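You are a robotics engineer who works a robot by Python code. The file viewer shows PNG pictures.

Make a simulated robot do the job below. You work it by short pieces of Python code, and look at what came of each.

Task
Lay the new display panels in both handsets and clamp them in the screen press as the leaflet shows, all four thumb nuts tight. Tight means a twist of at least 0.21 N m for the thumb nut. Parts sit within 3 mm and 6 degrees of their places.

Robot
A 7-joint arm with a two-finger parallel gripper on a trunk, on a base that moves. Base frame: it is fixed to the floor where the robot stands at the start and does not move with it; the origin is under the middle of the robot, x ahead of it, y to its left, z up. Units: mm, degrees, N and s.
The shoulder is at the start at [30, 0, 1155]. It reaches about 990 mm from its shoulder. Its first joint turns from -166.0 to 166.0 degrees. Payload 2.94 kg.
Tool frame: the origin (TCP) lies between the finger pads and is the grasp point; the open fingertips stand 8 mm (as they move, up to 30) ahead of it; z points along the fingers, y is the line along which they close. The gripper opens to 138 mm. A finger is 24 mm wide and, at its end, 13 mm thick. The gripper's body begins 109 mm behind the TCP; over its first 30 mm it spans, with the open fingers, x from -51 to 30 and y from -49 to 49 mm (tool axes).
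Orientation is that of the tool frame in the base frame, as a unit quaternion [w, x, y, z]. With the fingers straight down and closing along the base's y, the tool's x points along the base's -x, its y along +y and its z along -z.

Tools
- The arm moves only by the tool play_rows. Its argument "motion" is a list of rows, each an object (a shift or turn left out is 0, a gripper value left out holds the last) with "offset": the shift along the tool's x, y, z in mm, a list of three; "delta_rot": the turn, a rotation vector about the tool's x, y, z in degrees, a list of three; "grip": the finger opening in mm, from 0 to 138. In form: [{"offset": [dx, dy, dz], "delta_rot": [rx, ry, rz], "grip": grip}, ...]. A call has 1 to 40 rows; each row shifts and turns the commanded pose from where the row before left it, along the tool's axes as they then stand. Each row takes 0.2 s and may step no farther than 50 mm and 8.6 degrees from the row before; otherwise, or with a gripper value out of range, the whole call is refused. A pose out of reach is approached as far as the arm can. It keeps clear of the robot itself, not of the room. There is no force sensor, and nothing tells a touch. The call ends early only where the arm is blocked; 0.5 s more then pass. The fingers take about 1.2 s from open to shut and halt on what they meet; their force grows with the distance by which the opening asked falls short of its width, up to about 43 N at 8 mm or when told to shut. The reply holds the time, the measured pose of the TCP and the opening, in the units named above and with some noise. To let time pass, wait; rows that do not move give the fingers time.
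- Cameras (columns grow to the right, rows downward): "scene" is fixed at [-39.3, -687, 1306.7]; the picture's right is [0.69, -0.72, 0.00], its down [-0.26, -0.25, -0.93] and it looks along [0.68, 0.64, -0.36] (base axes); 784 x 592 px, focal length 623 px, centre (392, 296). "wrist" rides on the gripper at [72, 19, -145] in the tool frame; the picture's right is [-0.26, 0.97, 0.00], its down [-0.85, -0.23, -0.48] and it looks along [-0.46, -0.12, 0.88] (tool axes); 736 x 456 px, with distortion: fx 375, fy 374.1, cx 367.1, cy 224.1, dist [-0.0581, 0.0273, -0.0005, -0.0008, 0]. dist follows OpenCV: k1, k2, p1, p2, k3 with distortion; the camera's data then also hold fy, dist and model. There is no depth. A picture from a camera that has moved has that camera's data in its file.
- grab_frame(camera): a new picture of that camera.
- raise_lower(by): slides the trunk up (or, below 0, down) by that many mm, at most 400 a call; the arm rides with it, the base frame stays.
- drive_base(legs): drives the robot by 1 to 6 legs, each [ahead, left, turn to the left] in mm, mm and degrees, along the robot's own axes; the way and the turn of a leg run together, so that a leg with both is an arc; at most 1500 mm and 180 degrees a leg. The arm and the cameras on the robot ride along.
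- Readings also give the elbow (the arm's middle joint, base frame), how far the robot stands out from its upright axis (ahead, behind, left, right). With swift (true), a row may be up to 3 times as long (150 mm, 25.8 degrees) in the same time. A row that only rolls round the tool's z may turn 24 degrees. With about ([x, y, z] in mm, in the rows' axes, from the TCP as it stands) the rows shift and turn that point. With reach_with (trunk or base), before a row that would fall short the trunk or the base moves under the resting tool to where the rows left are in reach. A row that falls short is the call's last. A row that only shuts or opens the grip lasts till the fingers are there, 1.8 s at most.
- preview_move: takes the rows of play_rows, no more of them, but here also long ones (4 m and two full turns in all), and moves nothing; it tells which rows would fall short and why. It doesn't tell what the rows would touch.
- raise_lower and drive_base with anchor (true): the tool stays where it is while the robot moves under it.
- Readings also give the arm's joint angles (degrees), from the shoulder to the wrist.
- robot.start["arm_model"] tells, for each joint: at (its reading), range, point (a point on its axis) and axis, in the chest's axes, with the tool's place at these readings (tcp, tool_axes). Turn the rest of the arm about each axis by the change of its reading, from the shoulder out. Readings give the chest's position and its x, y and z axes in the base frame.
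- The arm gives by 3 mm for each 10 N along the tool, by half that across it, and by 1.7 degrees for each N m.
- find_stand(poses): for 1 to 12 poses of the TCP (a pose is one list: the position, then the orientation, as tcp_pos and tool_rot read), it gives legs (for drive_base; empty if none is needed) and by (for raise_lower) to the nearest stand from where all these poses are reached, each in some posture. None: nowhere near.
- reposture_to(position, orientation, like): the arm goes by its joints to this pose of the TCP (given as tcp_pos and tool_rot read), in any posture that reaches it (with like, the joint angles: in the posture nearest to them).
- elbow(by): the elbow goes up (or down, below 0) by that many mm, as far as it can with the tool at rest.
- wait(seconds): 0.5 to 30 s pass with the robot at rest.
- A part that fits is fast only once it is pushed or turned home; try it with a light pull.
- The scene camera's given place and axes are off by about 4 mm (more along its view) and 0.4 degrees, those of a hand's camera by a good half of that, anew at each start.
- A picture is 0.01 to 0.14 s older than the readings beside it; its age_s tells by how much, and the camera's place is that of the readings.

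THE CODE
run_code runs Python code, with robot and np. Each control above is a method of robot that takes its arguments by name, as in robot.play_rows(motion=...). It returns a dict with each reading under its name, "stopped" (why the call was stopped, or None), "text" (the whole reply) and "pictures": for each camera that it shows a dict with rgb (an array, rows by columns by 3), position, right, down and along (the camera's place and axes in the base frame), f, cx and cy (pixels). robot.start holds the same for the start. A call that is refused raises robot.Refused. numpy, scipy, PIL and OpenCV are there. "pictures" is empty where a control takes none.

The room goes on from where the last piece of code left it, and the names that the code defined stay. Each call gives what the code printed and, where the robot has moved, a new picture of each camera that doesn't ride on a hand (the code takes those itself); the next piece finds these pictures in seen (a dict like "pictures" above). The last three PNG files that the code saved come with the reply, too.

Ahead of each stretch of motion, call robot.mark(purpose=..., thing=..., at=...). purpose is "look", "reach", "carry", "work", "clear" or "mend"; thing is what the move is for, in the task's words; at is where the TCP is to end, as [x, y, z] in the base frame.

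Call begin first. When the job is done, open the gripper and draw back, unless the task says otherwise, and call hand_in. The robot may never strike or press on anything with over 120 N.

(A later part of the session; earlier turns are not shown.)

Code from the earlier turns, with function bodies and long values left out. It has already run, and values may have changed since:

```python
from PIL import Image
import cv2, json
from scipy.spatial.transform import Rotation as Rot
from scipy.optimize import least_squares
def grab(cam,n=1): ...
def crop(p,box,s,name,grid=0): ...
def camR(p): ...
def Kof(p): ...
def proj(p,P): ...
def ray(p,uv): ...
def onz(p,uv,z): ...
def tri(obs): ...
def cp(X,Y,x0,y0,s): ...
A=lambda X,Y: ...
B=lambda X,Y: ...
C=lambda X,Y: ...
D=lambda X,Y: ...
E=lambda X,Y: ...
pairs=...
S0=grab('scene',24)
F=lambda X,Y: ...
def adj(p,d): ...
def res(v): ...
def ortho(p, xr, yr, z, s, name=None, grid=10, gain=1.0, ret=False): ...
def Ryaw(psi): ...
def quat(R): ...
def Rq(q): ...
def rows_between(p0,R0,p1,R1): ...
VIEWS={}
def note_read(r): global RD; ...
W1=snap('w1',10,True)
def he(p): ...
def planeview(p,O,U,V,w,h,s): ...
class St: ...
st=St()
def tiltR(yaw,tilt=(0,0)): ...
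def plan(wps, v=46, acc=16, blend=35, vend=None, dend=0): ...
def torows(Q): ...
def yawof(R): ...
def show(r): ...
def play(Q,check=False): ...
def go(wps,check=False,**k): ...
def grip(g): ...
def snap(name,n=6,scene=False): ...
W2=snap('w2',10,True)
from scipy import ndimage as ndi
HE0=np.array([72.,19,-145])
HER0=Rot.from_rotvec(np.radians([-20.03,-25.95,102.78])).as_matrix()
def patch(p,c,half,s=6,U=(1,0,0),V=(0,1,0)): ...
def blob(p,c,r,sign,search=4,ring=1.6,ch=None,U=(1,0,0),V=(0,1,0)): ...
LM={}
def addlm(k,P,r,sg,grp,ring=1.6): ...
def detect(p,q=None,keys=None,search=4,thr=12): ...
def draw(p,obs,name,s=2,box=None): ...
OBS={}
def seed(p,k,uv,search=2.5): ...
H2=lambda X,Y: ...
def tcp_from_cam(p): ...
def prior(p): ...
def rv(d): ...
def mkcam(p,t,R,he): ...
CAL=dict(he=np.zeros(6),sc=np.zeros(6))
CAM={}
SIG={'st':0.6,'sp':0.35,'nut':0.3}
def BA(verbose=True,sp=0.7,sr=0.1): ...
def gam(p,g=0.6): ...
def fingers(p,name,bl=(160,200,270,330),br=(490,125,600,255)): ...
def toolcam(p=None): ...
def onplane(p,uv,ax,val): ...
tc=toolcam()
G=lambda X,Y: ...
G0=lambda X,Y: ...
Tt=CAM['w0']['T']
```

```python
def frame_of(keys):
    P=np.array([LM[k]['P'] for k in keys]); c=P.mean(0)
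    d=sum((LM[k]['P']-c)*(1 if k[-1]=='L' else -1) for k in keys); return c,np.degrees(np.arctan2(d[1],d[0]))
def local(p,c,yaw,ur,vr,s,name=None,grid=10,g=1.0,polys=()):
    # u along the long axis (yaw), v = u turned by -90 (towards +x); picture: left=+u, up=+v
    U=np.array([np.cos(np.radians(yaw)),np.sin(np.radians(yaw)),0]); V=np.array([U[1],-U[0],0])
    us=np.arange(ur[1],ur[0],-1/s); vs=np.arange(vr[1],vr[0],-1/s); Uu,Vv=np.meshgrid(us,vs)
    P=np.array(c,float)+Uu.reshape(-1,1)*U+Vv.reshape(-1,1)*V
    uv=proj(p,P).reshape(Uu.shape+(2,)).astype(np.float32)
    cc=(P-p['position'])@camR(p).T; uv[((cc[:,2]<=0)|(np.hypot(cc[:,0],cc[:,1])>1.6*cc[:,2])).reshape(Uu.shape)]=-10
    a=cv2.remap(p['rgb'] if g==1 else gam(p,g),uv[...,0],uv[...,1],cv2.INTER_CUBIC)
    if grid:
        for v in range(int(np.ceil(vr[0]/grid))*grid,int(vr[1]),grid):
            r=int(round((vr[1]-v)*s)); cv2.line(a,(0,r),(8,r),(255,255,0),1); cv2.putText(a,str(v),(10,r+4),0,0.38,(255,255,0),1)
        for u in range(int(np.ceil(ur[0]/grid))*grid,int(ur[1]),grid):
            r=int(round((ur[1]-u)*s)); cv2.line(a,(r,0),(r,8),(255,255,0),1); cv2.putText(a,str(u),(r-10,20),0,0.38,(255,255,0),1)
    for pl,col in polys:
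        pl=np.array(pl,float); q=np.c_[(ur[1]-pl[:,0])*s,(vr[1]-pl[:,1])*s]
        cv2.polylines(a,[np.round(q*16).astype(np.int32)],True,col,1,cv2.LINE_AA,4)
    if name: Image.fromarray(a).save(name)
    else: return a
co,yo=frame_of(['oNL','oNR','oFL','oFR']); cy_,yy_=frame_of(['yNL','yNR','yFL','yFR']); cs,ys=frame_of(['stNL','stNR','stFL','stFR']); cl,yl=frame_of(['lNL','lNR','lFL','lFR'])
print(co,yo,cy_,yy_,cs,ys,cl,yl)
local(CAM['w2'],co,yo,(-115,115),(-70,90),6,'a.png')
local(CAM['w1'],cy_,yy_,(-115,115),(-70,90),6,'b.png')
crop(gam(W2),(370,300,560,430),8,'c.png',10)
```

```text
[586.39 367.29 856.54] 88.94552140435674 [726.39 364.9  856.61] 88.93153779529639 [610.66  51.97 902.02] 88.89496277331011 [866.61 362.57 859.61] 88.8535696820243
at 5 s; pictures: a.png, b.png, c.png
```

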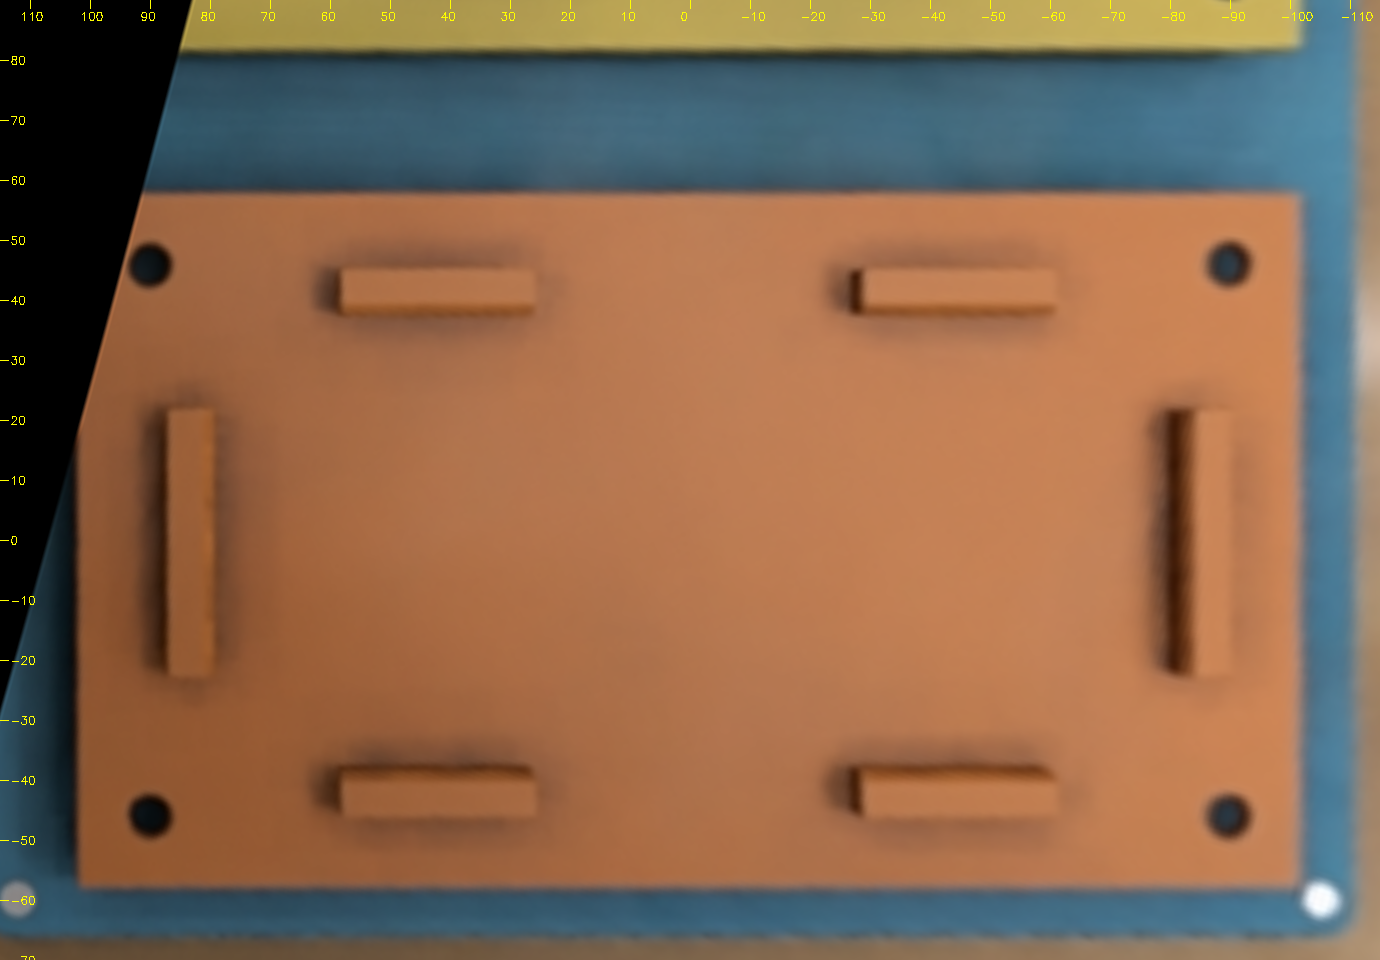

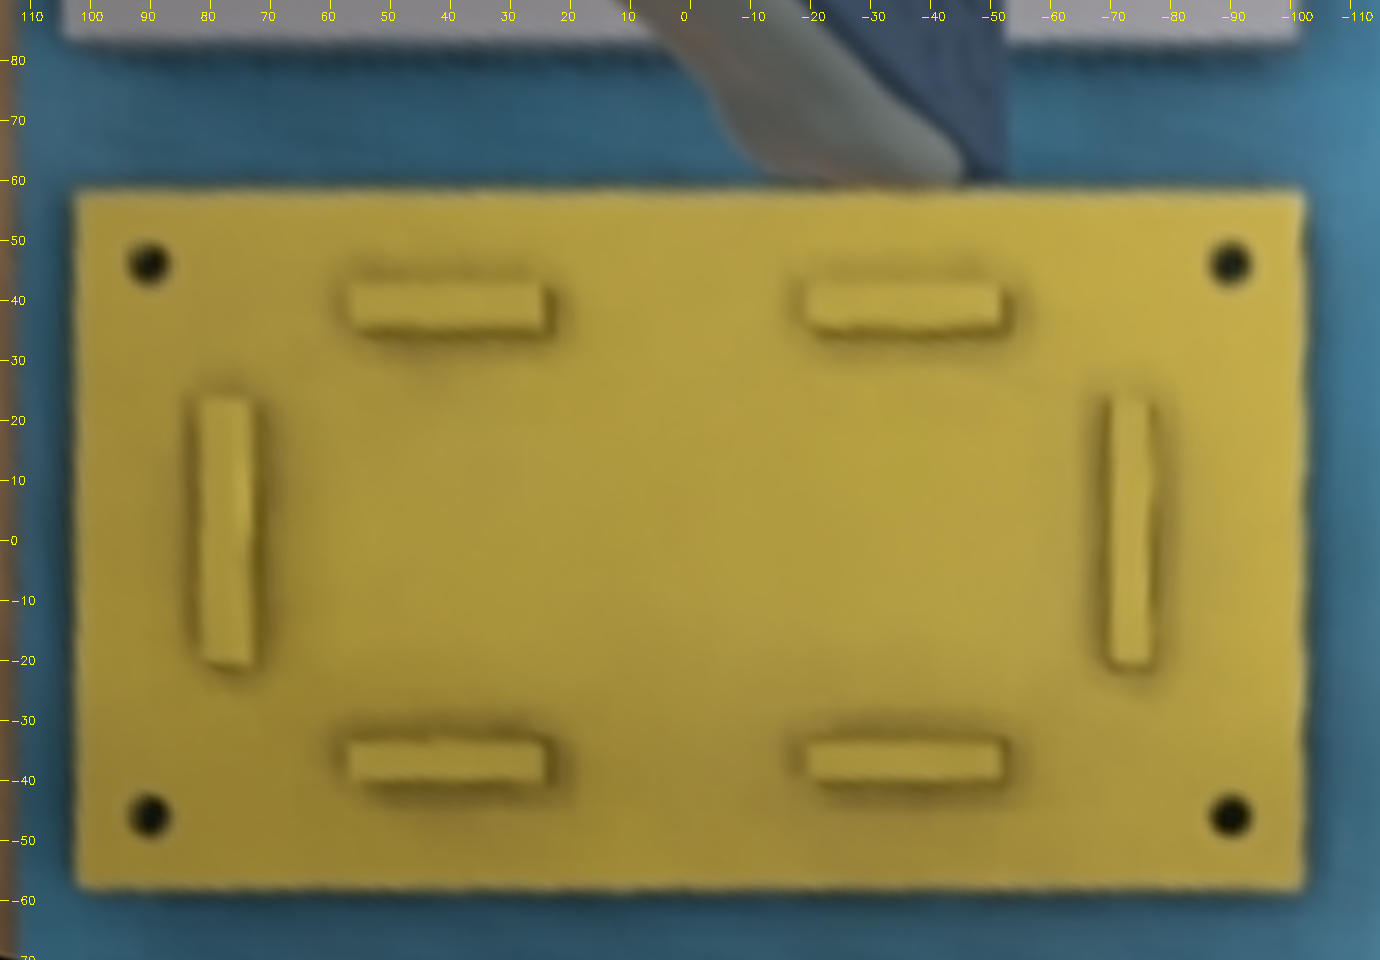

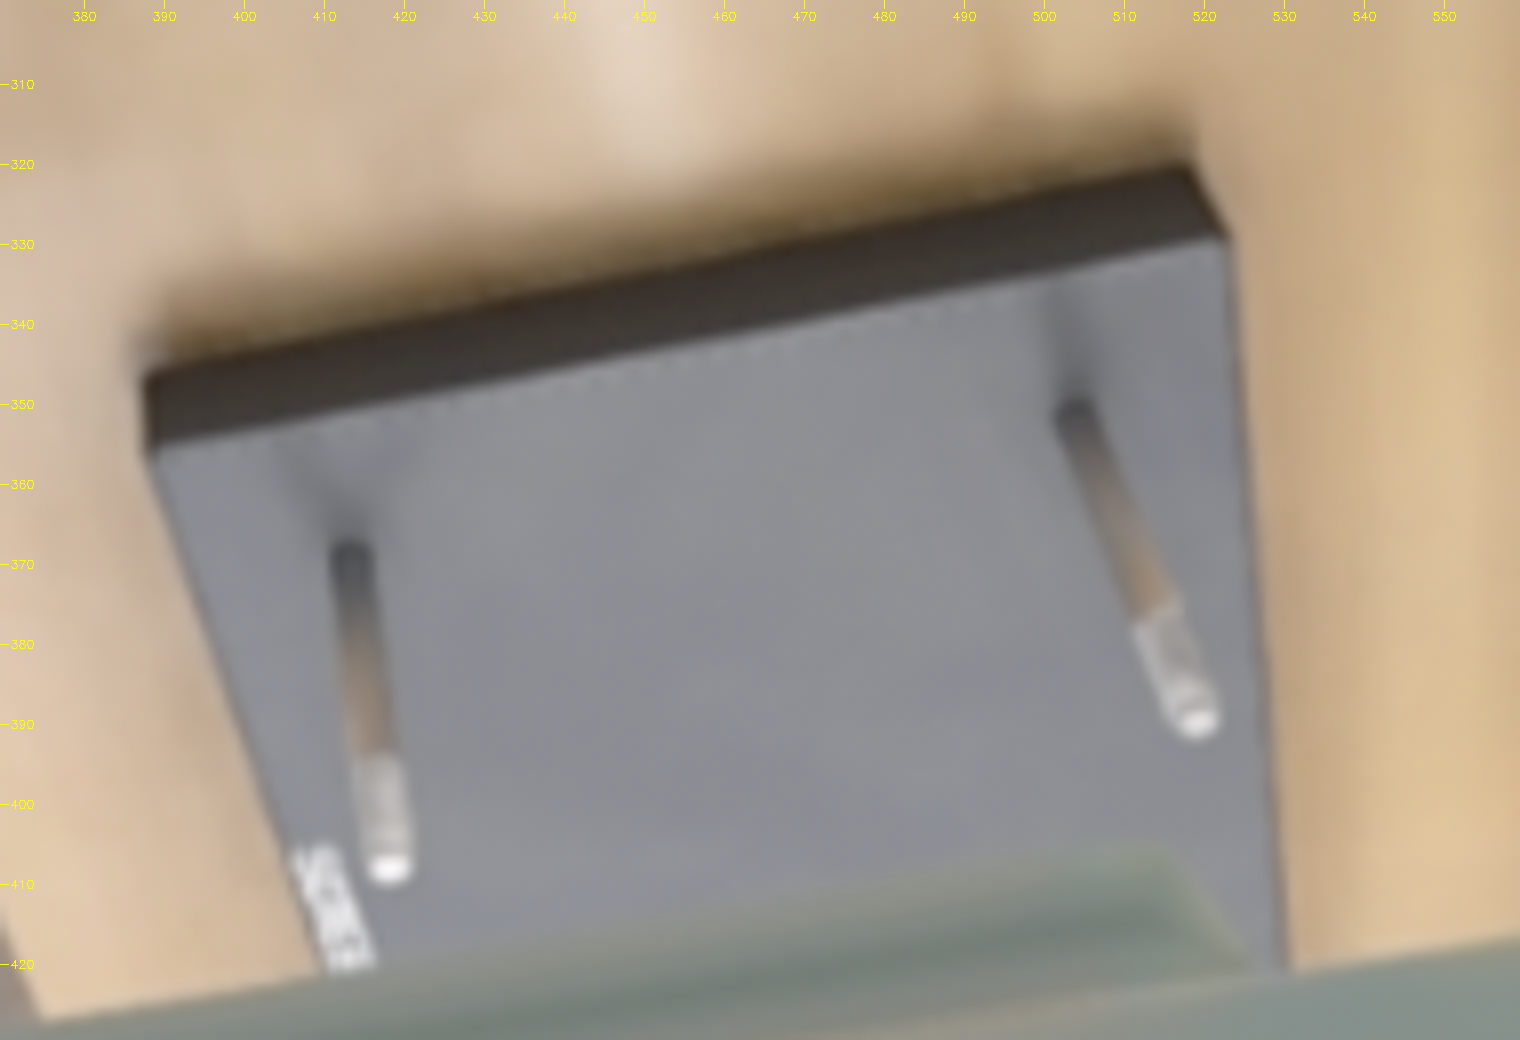

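```python
OBS['w2']['stNL']=np.array([418.1,407.9]); OBS['w2']['stFL']=np.array([518.9,389.5])
for k in LM:
    if LM[k]['grp'] in 'oyl': LM[k]['r']=3.6
BA(False)
def loc(p,keys=None,search=3.5,drop=(),verbose=True,thr=12,extra=None):
    t0,R0=prior(p)
    if 'cp' in p: t0=(2*t0+p['cp'])/3
    def cam(d): return mkcam(p,t0+d[:3],rv(d[3:])@R0,CAL['he'])
    d=np.zeros(6)
    ks=[k for k in (keys or LM) if k not in drop and (keys or LM[k]['grp']!='st')]
    for it in range(2):
        ob=detect(p,cam(d),ks,search if it==0 else 1.5,thr)
        if extra: ob.update(extra)
        if not ob: break
        X=np.array([LM[k]['P'] for k in ob]); uv=np.array(list(ob.values()))
        f=lambda d:np.r_[((proj(cam(d),X)-uv)/0.25).ravel(),d[:3]/0.8,d[3:]/0.08]
        d=least_squares(f,d,loss='cauchy',f_scale=2.5).x
        e=np.hypot(*(proj(cam(d),X)-uv).T)
    c=cam(d); CAM[p['name']]=c
    if ob:
        good={k:v for (k,v),x in zip(ob.items(),e) if x<1.0}; c['obs']=good
        if verbose: print(p['name'],'lm',{k:round(float(x),2) for k,x in zip(ob,e)})
    if verbose: print('  T',c['T'],'T-cmd',c['T']-p['cp'],'T-prior',d[:3],'rot-cmd',np.degrees(Rot.from_matrix(c['TR']@p['cR'].T).as_rotvec()))
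    return c
def sync(c,yaw=False):
    st.p=c['T'].copy()
    if yaw: st.yaw+= (yawof(c['TR'])-st.yaw+180)%360-180; st.R=tiltR(st.yaw,st.tilt)
sync(CAM['w2'])
co,yo=frame_of(['oNL','oNR','oFL','oFR'])
tg=[co[0],co[1],867.5]
robot.mark(purpose='reach',thing='orange tray',at=tg)
go([dict(p=[co[0],co[1],910],yaw=yo),dict(p=tg)],v=35,vend=8,dend=10)
W3=snap('w3',8); c=loc(W3); draw(W3,c['obs'],'a.png')
```

```text
t 7.0 stopped None cmd [586.4  367.28 867.5 ] 88.95 g 126.0 | err [-1.6   1.32 -1.1 ] dyaw -0.16 tilt [-0.08 -0.08] grip 125.6 j [-34.8, 38.6, 16.5, 111.4, -19.3, 32.7, 155.4] trunk [-375.0, 79.0]
w3 lm {'m2NR': 0.52, 'oNL': 0.12, 'oNR': 0.09, 'oFR': 0.07, 'yNR': 0.17}
  T [586.28 368.93 866.48] T-cmd [-0.11  1.65 -1.02] T-prior [ 0.87  0.67 -0.55] rot-cmd [-0.02  0.08 -0.03]
at 7 s; pictures: scene, a.png
```

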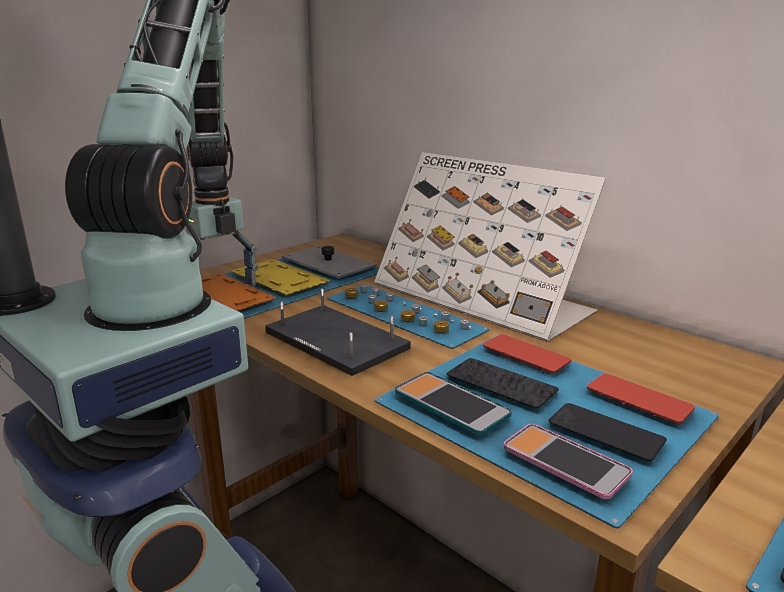

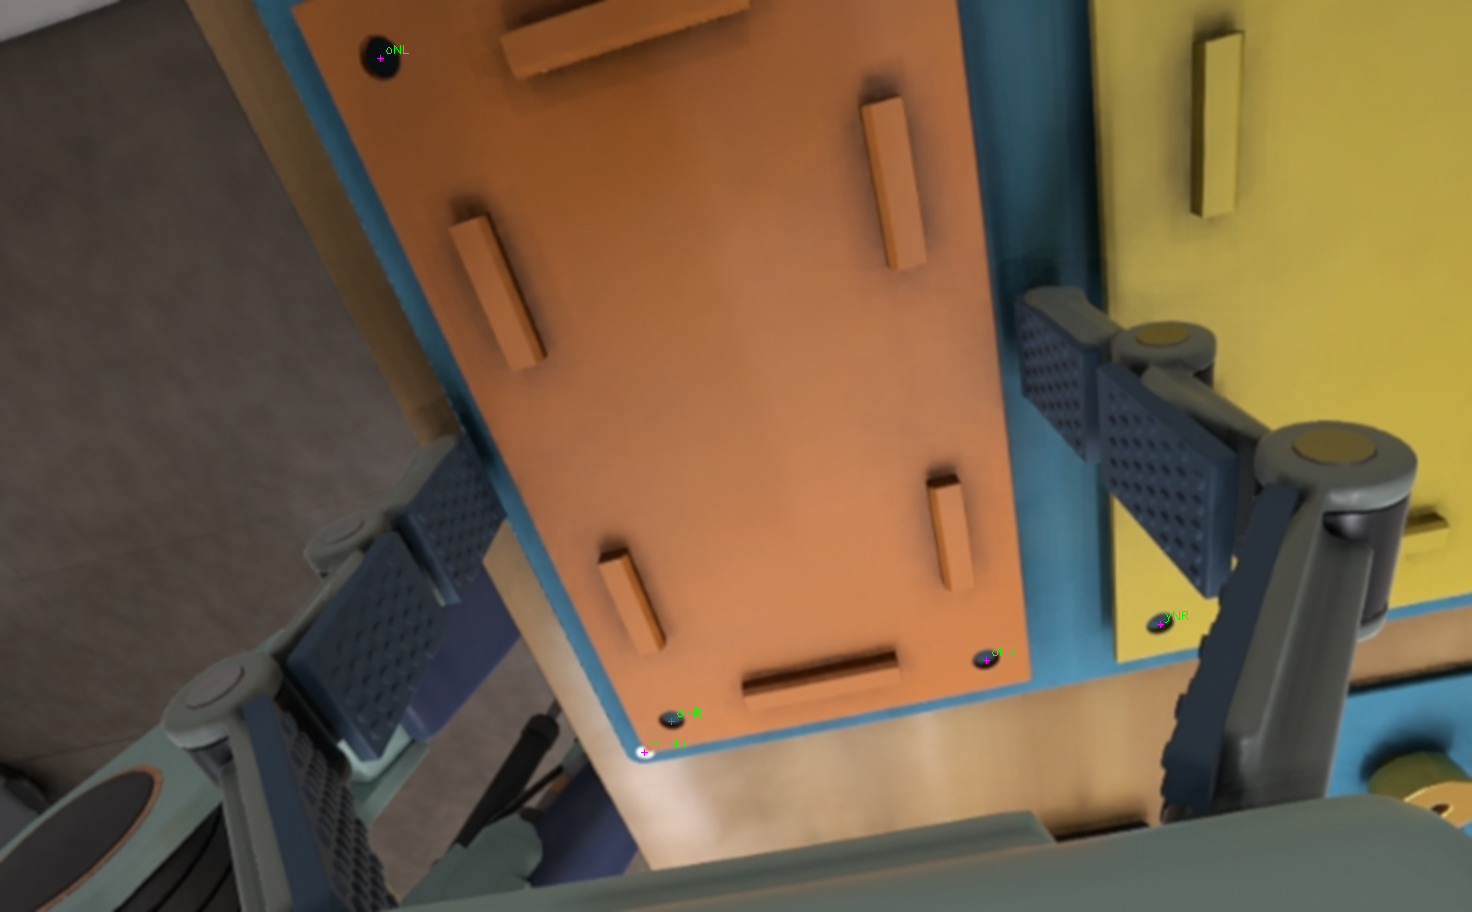

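```python
OBS['w3']=c['obs']
grip(110)
W4=snap('w4',8); c=loc(W4); draw(W4,c['obs'],'a.png'); fingers(W4,'b.png',(170,190,280,320),(470,120,580,250))
```

```text
t 8.2 stopped None cmd [586.4  367.28 867.5 ] 88.95 g 110.0 | err [-1.6   1.32 -0.8 ] dyaw -0.16 tilt [ 0.08 -0.08] grip 116.2 j [-34.9, 38.5, 16.4, 111.5, -19.4, 32.6, 155.5] trunk [-375.0, 79.0]
w4 lm {'matNL': 0.19, 'm2NR': 0.48, 'oNL': 0.07, 'oNR': 0.35, 'oFR': 0.47, 'yNR': 0.41}
  T [586.79 368.82 866.57] T-cmd [ 0.39  1.54 -0.93] T-prior [ 1.35  0.23 -0.33] rot-cmd [-0.02 -0.06 -0.08]
at 8 s; pictures: scene, t1.png, t2.png, b.png
```

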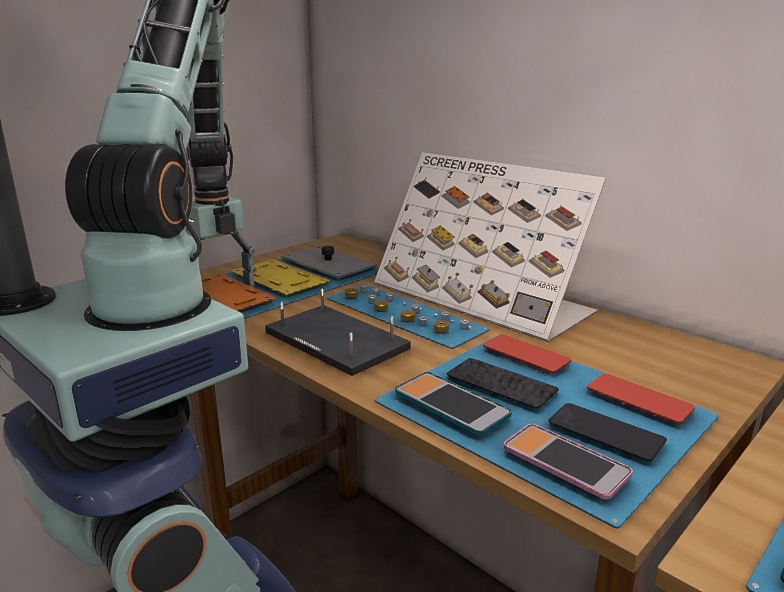

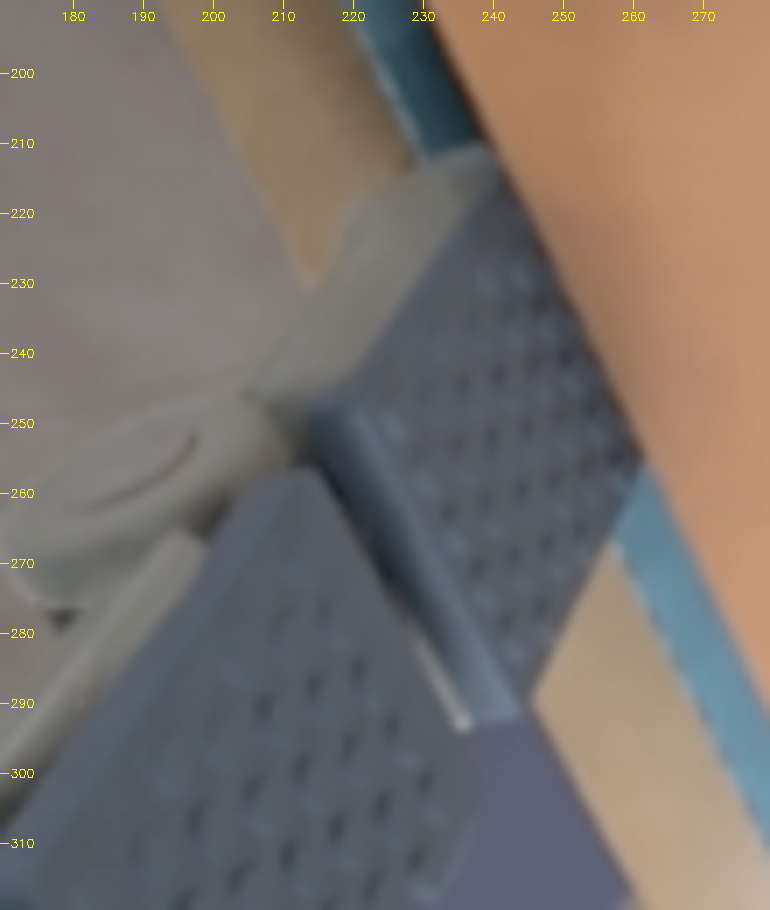

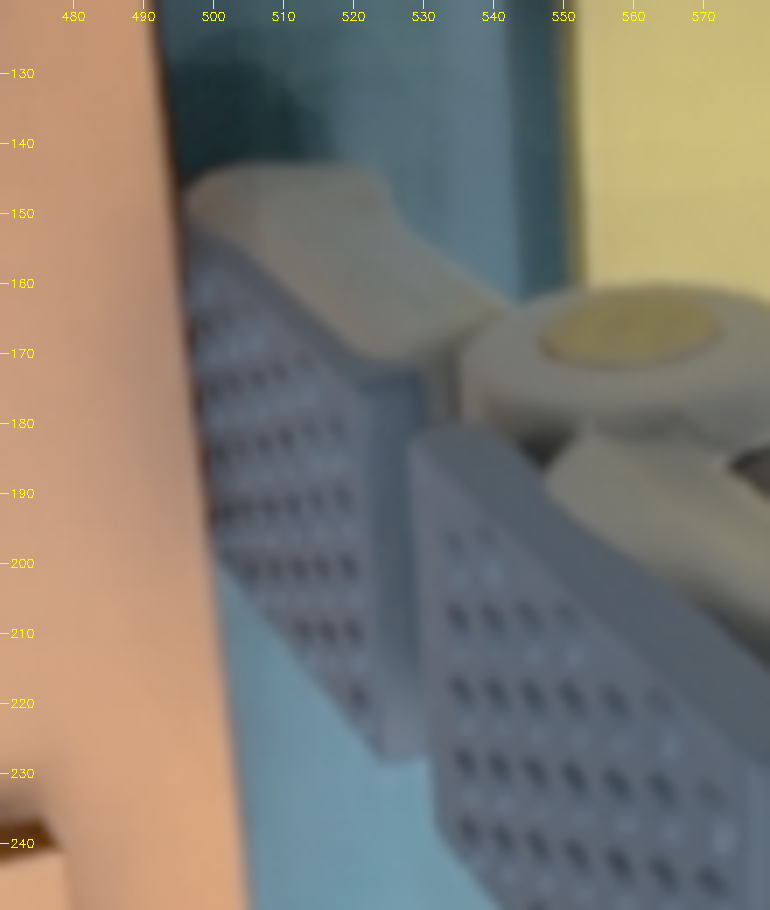

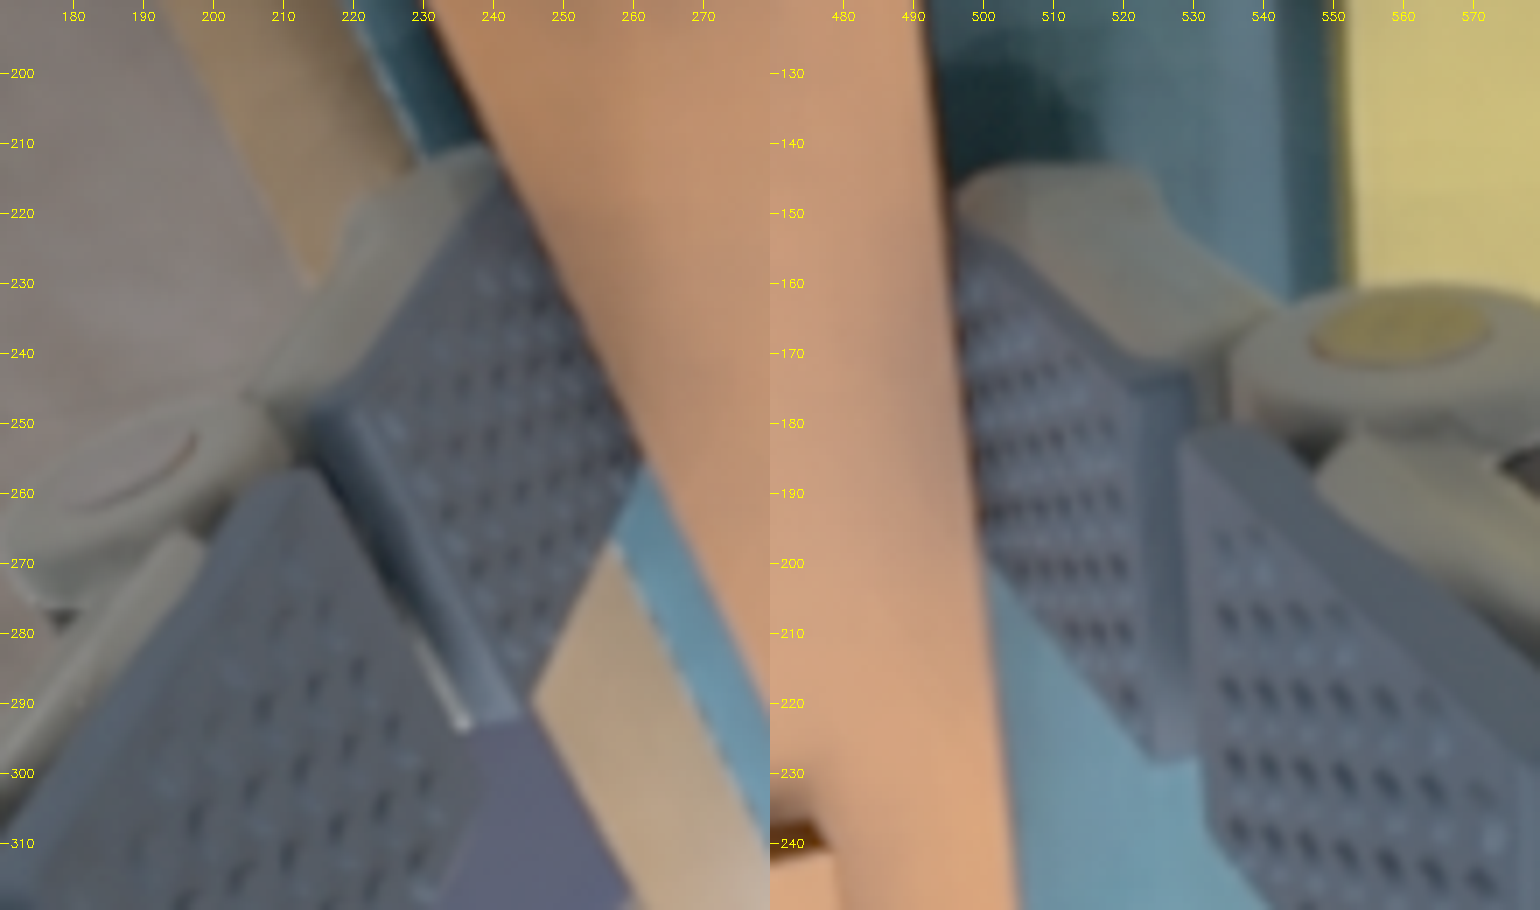

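```python
for k in ['oNL','oNR','oFL','oFR']: LM[k]['gone']=True
cs,ys=frame_of(['stNL','stNR','stFL','stFR'])
st.p=np.array([586.4,368.4,866.8])
tg=[cs[0],cs[1]+1.5,924]
robot.mark(purpose='carry',thing='orange tray',at=tg)
go([dict(p=[586.4,368.4,942],b=45),dict(p=[cs[0],cs[1]+1.5,942],yaw=ys,b=30),dict(p=tg)],check=True,v=42,acc=13,vend=8,dend=6)
W5=snap('w5',8,True); c=loc(W5); draw(W5,c['obs'],'a.png')
```

```text
t 11.2 stopped None cmd [610.59  53.46 924.  ] 88.92 g 110.0 | err [-1.79 -0.86  2.  ] dyaw -0.14 tilt [ 0.08 -0.08] grip 116.2 j [10.1, 17.1, 15.8, 135.5, -10.0, 28.3, 104.9] trunk [-375.0, 79.0]
w5 lm {'matNR': 0.33, 'matFR': 0.12, 'm3NL': 0.16, 'm3FL': 0.66, 'nut2': 0.35, 'nut3': 0.06, 'sp5': 0.19, 'sp6': 1.1, 'sp7': 0.24, 'sp8': 0.46}
  T [610.82  53.52 925.43] T-cmd [0.23 0.05 1.43] T-prior [1.01 0.67 0.15] rot-cmd [ 0.02 -0.06 -0.01]
at 11 s; pictures: scene, a.png
```

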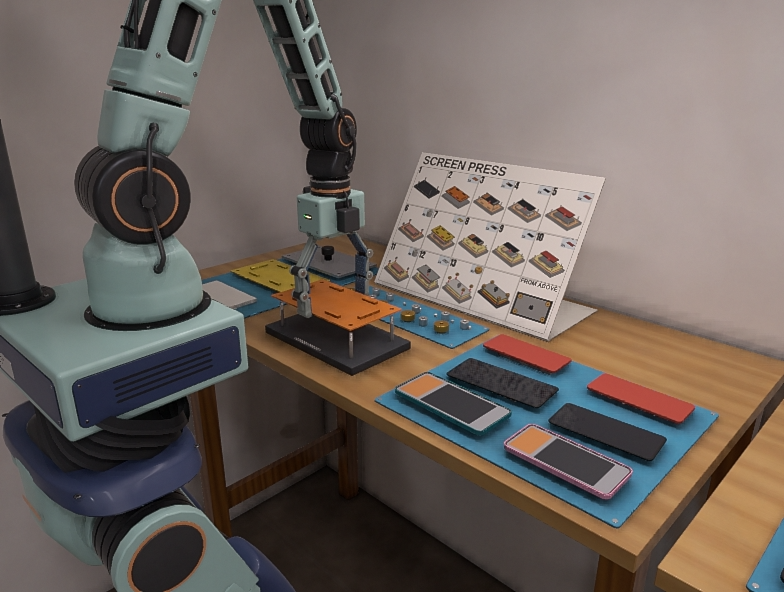

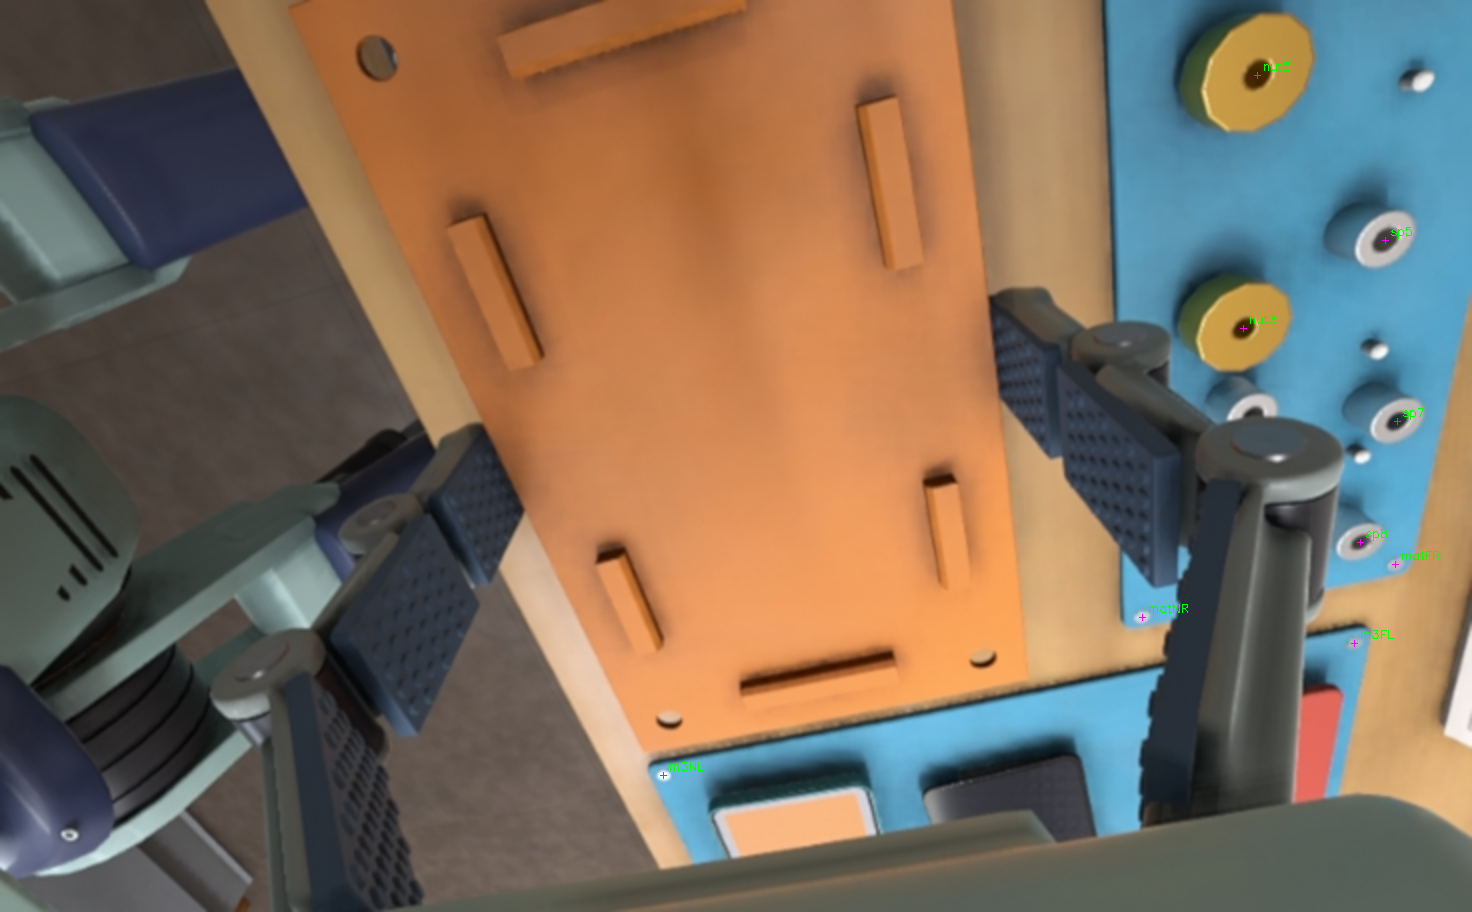

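```python
def objR(yaw,tilt=(0,0)):
    # object axes: a=long axis (u), b = u turned +90, c = up
    return rv([tilt[0],tilt[1],0])@rv([0,0,yaw])
def rect_pts(L,W,rc=0,step=3,z=0,skip=None,sides='ulrd',corners=False):
    P=[];Tn=[];tag=[]
    for sgn,t in((1,'u'),(-1,'d')):
        for b in np.arange(-W/2+rc+1.5,W/2-rc-1.4,step/1.5): P.append([sgn*L/2,b,z]);Tn.append([sgn,0,0]);tag.append(t)
    for sgn,t in((1,'l'),(-1,'r')):
        for a in np.arange(-L/2+rc+1.5,L/2-rc-1.4,step):
            if skip and skip[0]<a<skip[1]: continue
            P.append([a,sgn*W/2,z]);Tn.append([0,sgn,0]);tag.append(t)
    m=np.array([t in sides for t in tag]); return np.array(P,float)[m],np.array(Tn,float)[m],np.array(tag)[m]
def edge_meas(p,Pw,Nw,rng,ch=None,pol=0,thr=3,prefer=0.0):
    # search along the in-plane normal (mm); returns offsets (mm), strength, pixel
    img=p['rgb'].astype(np.float32); h,w=img.shape[:2]
    ts=np.arange(-rng-0.6,rng+0.61,0.1); Tw=np.cross(Nw,[0,0,1.]); acc=0; ok=np.ones(len(Pw),bool)
    for dt in (-0.8,0,0.8):
        Q=Pw[:,None,:]+dt*Tw[:,None,:]+ts[None,:,None]*Nw[:,None,:]
        uv=proj(p,Q.reshape(-1,3)).reshape(len(Pw),len(ts),2).astype(np.float32)
        ok&=(uv[...,0].min(1)>1)&(uv[...,0].max(1)<w-2)&(uv[...,1].min(1)>1)&(uv[...,1].max(1)<h-2)
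        acc=acc+cv2.remap(img,uv[...,0],uv[...,1],cv2.INTER_CUBIC)/3
    g=ndi.gaussian_filter1d(acc,2.0,axis=1,order=1)*10
    if ch is None: m=np.linalg.norm(g,axis=2)
    else: m=g@np.array(ch,float); m=np.abs(m) if pol==0 else m*pol
    m=m[:,6:-6]; ts=ts[6:-6]
    i=np.argmax(m*np.exp(-prefer*(ts/rng)**2),1); ok&=(i>0)&(i<len(ts)-1); i=np.clip(i,1,len(ts)-2); r=np.arange(len(i))
    a,b,c=m[r,i-1],m[r,i],m[r,i+1]; den=a-2*b+c; off=np.where(den<0,0.5*(a-c)/np.where(den<0,den,-1),0)
    t=ts[i]+np.clip(off,-1,1)*0.1; ok&=b>thr
    return t,b,ok
def bodymask(p,Pw):
    uv=proj(p,Pw); return uv[:,1]<np.minimum(452-(uv[:,0]-190)*0.148,440)-6
def fit_edges(views,P,N,x0,free=(0,1,3),rng=(3,1.5,1.0),sig=None,ch=None,pol=0,thr=3,verbose=True,mask=None,tag=None,size=False):
    # x=[cx,cy,cz,yaw,tx,ty,dL,dW]
    x=np.r_[np.array(x0,float),np.zeros(8-len(x0))]; xp=x.copy(); free=list(free)
    sg=np.array(sig if sig is not None else [5,5,3,5,1,1,3,3.])
    def world(x):
        R=objR(x[3],x[4:6]); Pp=P+N*np.array([x[6]/2,x[7]/2,0]); return Pp@R.T+x[:3],N@R.T
    for rg in rng:
        data=[]
        for p in views:
            Pw,Nw=world(x); t,b,ok=edge_meas(p,Pw,Nw,rg,ch,pol,thr)
            if 'dist' in p: ok&=bodymask(p,Pw)
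            if mask is not None: ok&=mask(p,Pw)
            Q=Pw+t[:,None]*Nw; uv=proj(p,Q); tv=proj(p,Q+np.cross(Nw,[0,0,1.]))-uv; tv/=np.linalg.norm(tv,axis=1)[:,None]
            data.append((p,ok,uv,np.c_[-tv[:,1],tv[:,0]]))
        def f(v):
            y=x.copy(); y[free]=v; Pw,_=world(y)
            return np.concatenate([(((proj(p,Pw)-uv)*n).sum(1))[ok]/0.3 for p,ok,uv,n in data]+[(v-xp[free])/sg[free]])
        o=least_squares(f,x[free],loss='cauchy',f_scale=1.5); x[free]=o.x
    r=o.fun[:-len(free)]*0.3
    if verbose:
        s='fit %s inl %d/%d med|r| %.2f'%(np.round(x,2),(np.abs(r)<0.6).sum(),len(r),np.median(np.abs(r)))
        if tag is not None:
            tg=np.concatenate([tag[ok] for p,ok,uv,n in data]); s+=' '+' '.join('%s:%d/%d'%(t,(np.abs(r[tg==t])<0.6).sum(),(tg==t).sum()) for t in sorted(set(tg)))
        print(s)
    return x
def rrect(L,W,rc=0,c=(0,0)):
    pts=[]
    for sx,sy,a0 in((1,1,0),(-1,1,90),(-1,-1,180),(1,-1,270)):
        for a in np.linspace(a0,a0+90,6): pts.append([c[0]+sx*(L/2-rc)+rc*np.cos(np.radians(a)),c[1]+sy*(W/2-rc)+rc*np.sin(np.radians(a))])
    return np.array(pts)
def circ(r,c=(0,0)): a=np.linspace(0,2*np.pi,40); return np.c_[c[0]+r*np.cos(a),c[1]+r*np.sin(a)]
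def overlay(p,items,name,s=2,box=None,g=1.0):
    h,w=p['rgb'].shape[:2]; box=box or (0,0,w,h)
    a=np.array(Image.fromarray(p['rgb'] if g==1 else gam(p,g)).crop(box).resize((int((box[2]-box[0])*s),int((box[3]-box[1])*s)),Image.BICUBIC))
    for Pw,col in items:
        Pw=np.array(Pw); Pd=np.concatenate([np.linspace(Pw[i],Pw[(i+1)%len(Pw)],8,endpoint=False) for i in range(len(Pw))])
        q=(proj(p,Pd)-box[:2]+0.5)*s-0.5
        if np.abs(q).max()<2e4: cv2.polylines(a,[np.round(q*16).astype(np.int32)],True,col,1,cv2.LINE_AA,4)
    if name: Image.fromarray(a).save(name)
    else: return a
def place(x,pts,dz=0):
    x=np.r_[x,np.zeros(8-len(x))]; pts=np.array(pts,float); return np.c_[pts[:,:2],np.full(len(pts),dz)]@objR(x[3],x[4:6]).T+x[:3]
HOLES=np.array([[90,46],[-90,46],[90,-46],[-90,-46.]]) # NL NR FL FR
Pt,Nt,tt=rect_pts(204,116,0,3,skip=(-22,18))
x3=fit_edges([CAM['w3']],Pt,Nt,[*co,yo],free=(0,1,3,6,7),ch=(1,0,-1),pol=-1,tag=tt); print('holes',co,yo)
x2=fit_edges([CAM['w2']],Pt,Nt,[*co,yo],free=(0,1,3,6,7),ch=(1,0,-1),pol=-1,tag=tt)
x4=fit_edges([CAM['w4']],Pt,Nt,[*co,yo],free=(0,1,2,3,4,5),ch=(1,0,-1),pol=-1,tag=tt)
def carry(x,c0,c1):
    dR=c1['TR']@c0['TR'].T; y=np.array(x,float).copy(); y[:3]=c1['T']+dR@(x[:3]-c0['T']); d=np.degrees(Rot.from_matrix(dR).as_rotvec()); y[3]+=d[2]; y[4:6]+=d[:2]; return y
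x5p=carry(x4,CAM['w4'],CAM['w5']); print(x5p)
x5=fit_edges([CAM['w5']],Pt,Nt,x5p,free=(0,1,2,3,4,5),rng=(1.5,1),tag=tt)
print('studs',cs,ys)
its=[(place(x5,rrect(204,116)),(0,255,0))]+[(place(x5,circ(3.7,h)),(0,255,0)) for h in HOLES]+[(place([*LM['st'+k]['P'],0],circ(2.5)),(255,0,255)) for k in ['NL','NR','FL','FR']]
overlay(CAM['w5'],its,'a.png'); overlay(CAM['w5'],its,'b.png',10,(150,0,230,60))
overlay(dict(CAM['scene'],rgb=VIEWS['w5_s']['rgb']),[],'c.png',8,(255,260,425,385))
```

```text
fit [586.48 367.7  856.57  88.95   0.     0.    -0.16  -0.25] inl 156/156 med|r| 0.08 d:57/57 l:55/55 r:44/44
holes [586.4  367.28 856.57] 88.94792492585081
fit [586.44 367.58 856.57  88.94   0.     0.    -0.01  -0.05] inl 195/195 med|r| 0.11 d:57/57 l:55/55 r:51/51 u:32/32
fit [586.34 367.38 856.22  88.88   0.03   0.07   0.     0.  ] inl 156/156 med|r| 0.10 d:57/57 l:55/55 r:44/44
[610.37  52.08 915.08  88.92   0.07   0.06   0.     0.  ]
fit [610.15  51.5  914.62  88.98   0.     0.     0.     0.  ] inl 151/156 med|r| 0.11 d:57/57 l:54/55 r:40/44
studs [610.59  51.96 902.26] 88.9243439297932
at 11 s; pictures: a.png, b.png, c.png
```

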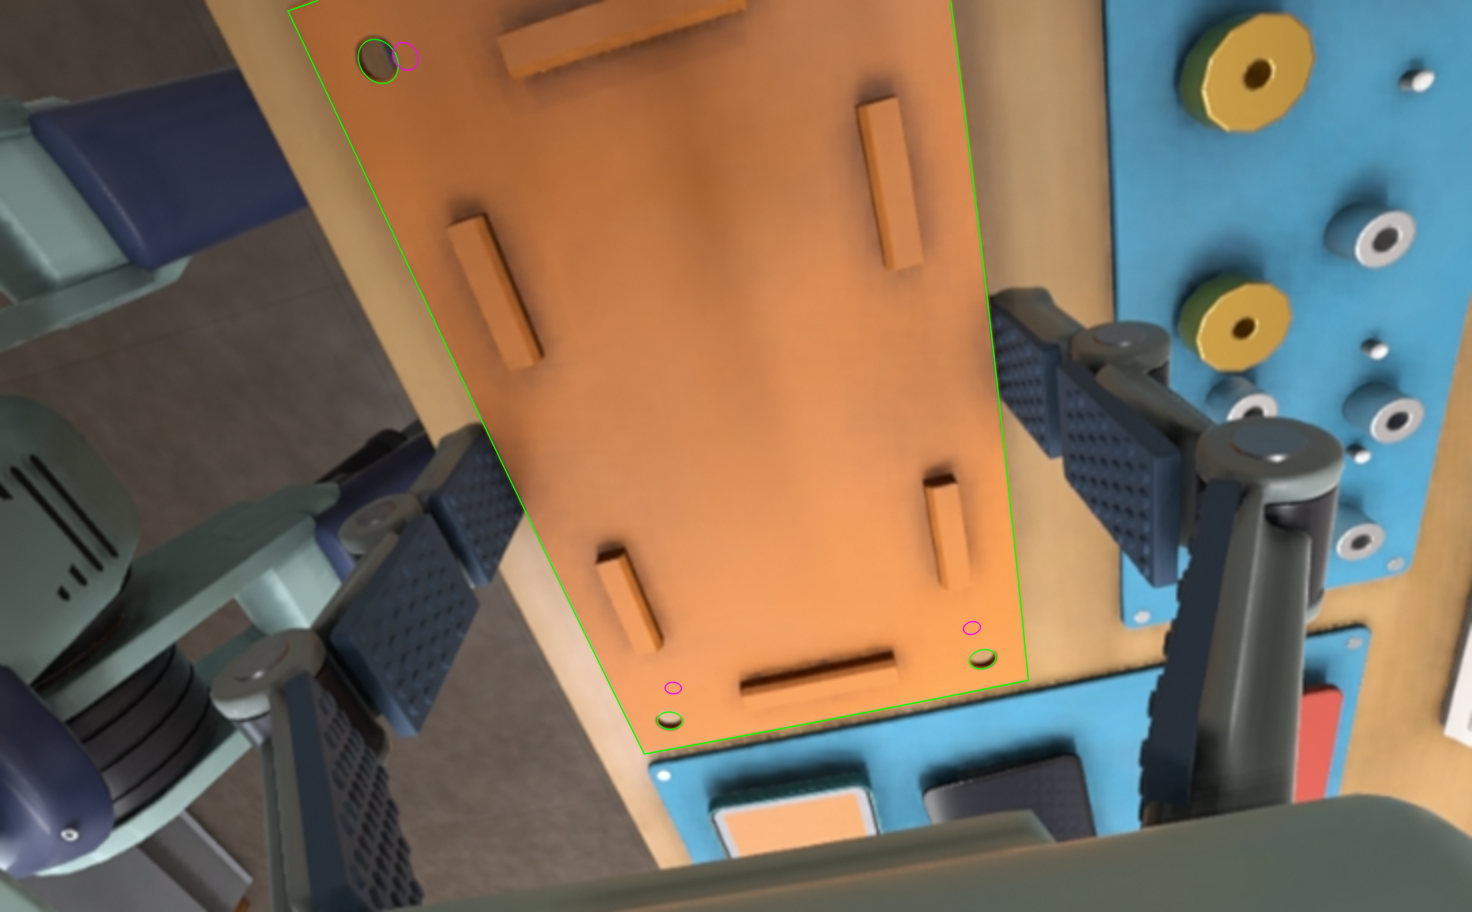

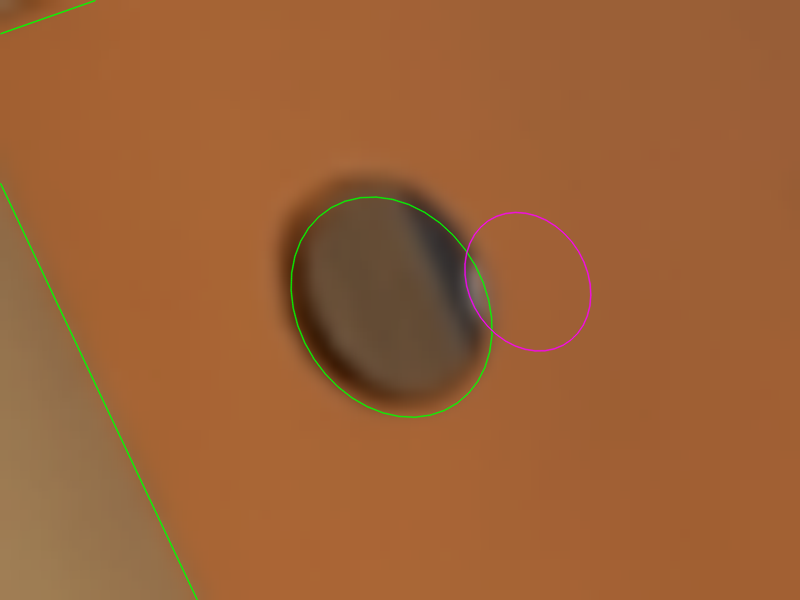

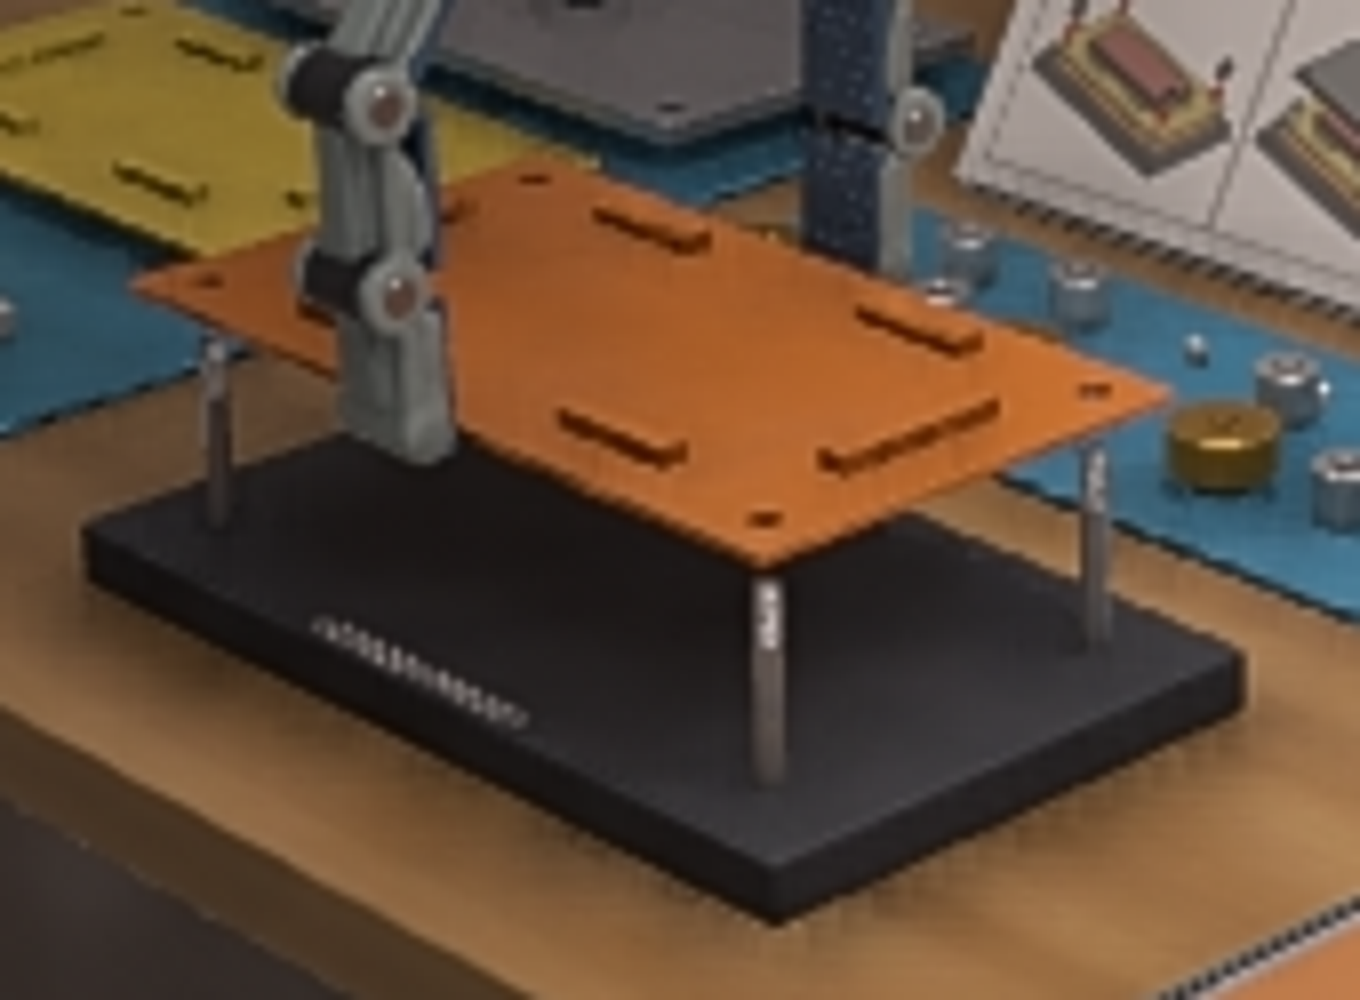

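```python
OBS['w5']=CAM['w5']['obs']
sync(CAM['w5'])
tg=st.p+[0.3,0,-16]
robot.mark(purpose='carry',thing='orange tray',at=list(tg))
go([dict(p=tg)],v=6,acc=6)
W6=snap('w6',8,True); c=loc(W6)
x6=carry(x5p,CAM['w5'],c); print(x6)
its=[(place(x6,rrect(204,116)),(0,255,0))]+[(place(x6,circ(3.7,h)),(0,255,0)) for h in HOLES]+[(place([*LM['st'+k]['P'],0],circ(2.5)),(255,0,255)) for k in ['NL','NR','FL','FR']]
overlay(c,its,'a.png')
Image.fromarray(np.hstack([overlay(c,its,None,10,b) for b in [(165,5,215,55),(310,335,360,385),(465,305,515,355)]])).save('b.png')
overlay(dict(CAM['scene'],rgb=VIEWS['w6_s']['rgb']),[],'c.png',8,(255,260,425,385))
```

```text
t 12.5 stopped None cmd [611.12  53.52 909.43] 88.92 g 110.0 | err [-1.52 -0.62 -1.23] dyaw -0.14 tilt [ 0.08 -0.08] grip 116.2 j [8.9, 19.9, 14.3, 135.8, -11.6, 25.3, 106.2] trunk [-375.0, 79.0]
w6 lm {'matFR': 0.19, 'm3NL': 0.24, 'm3FL': 0.6, 'nut2': 0.33, 'nut3': 0.06, 'sp5': 0.24, 'sp7': 0.3, 'sp8': 0.49}
  T [611.09  53.06 908.61] T-cmd [-0.03 -0.46 -0.82] T-prior [ 0.61  0.2  -0.54] rot-cmd [ 0.05 -0.05 -0.05]
[610.64  51.63 898.25  88.88   0.1    0.08   0.     0.  ]
at 12 s; pictures: scene, a.png, b.png, c.png
```

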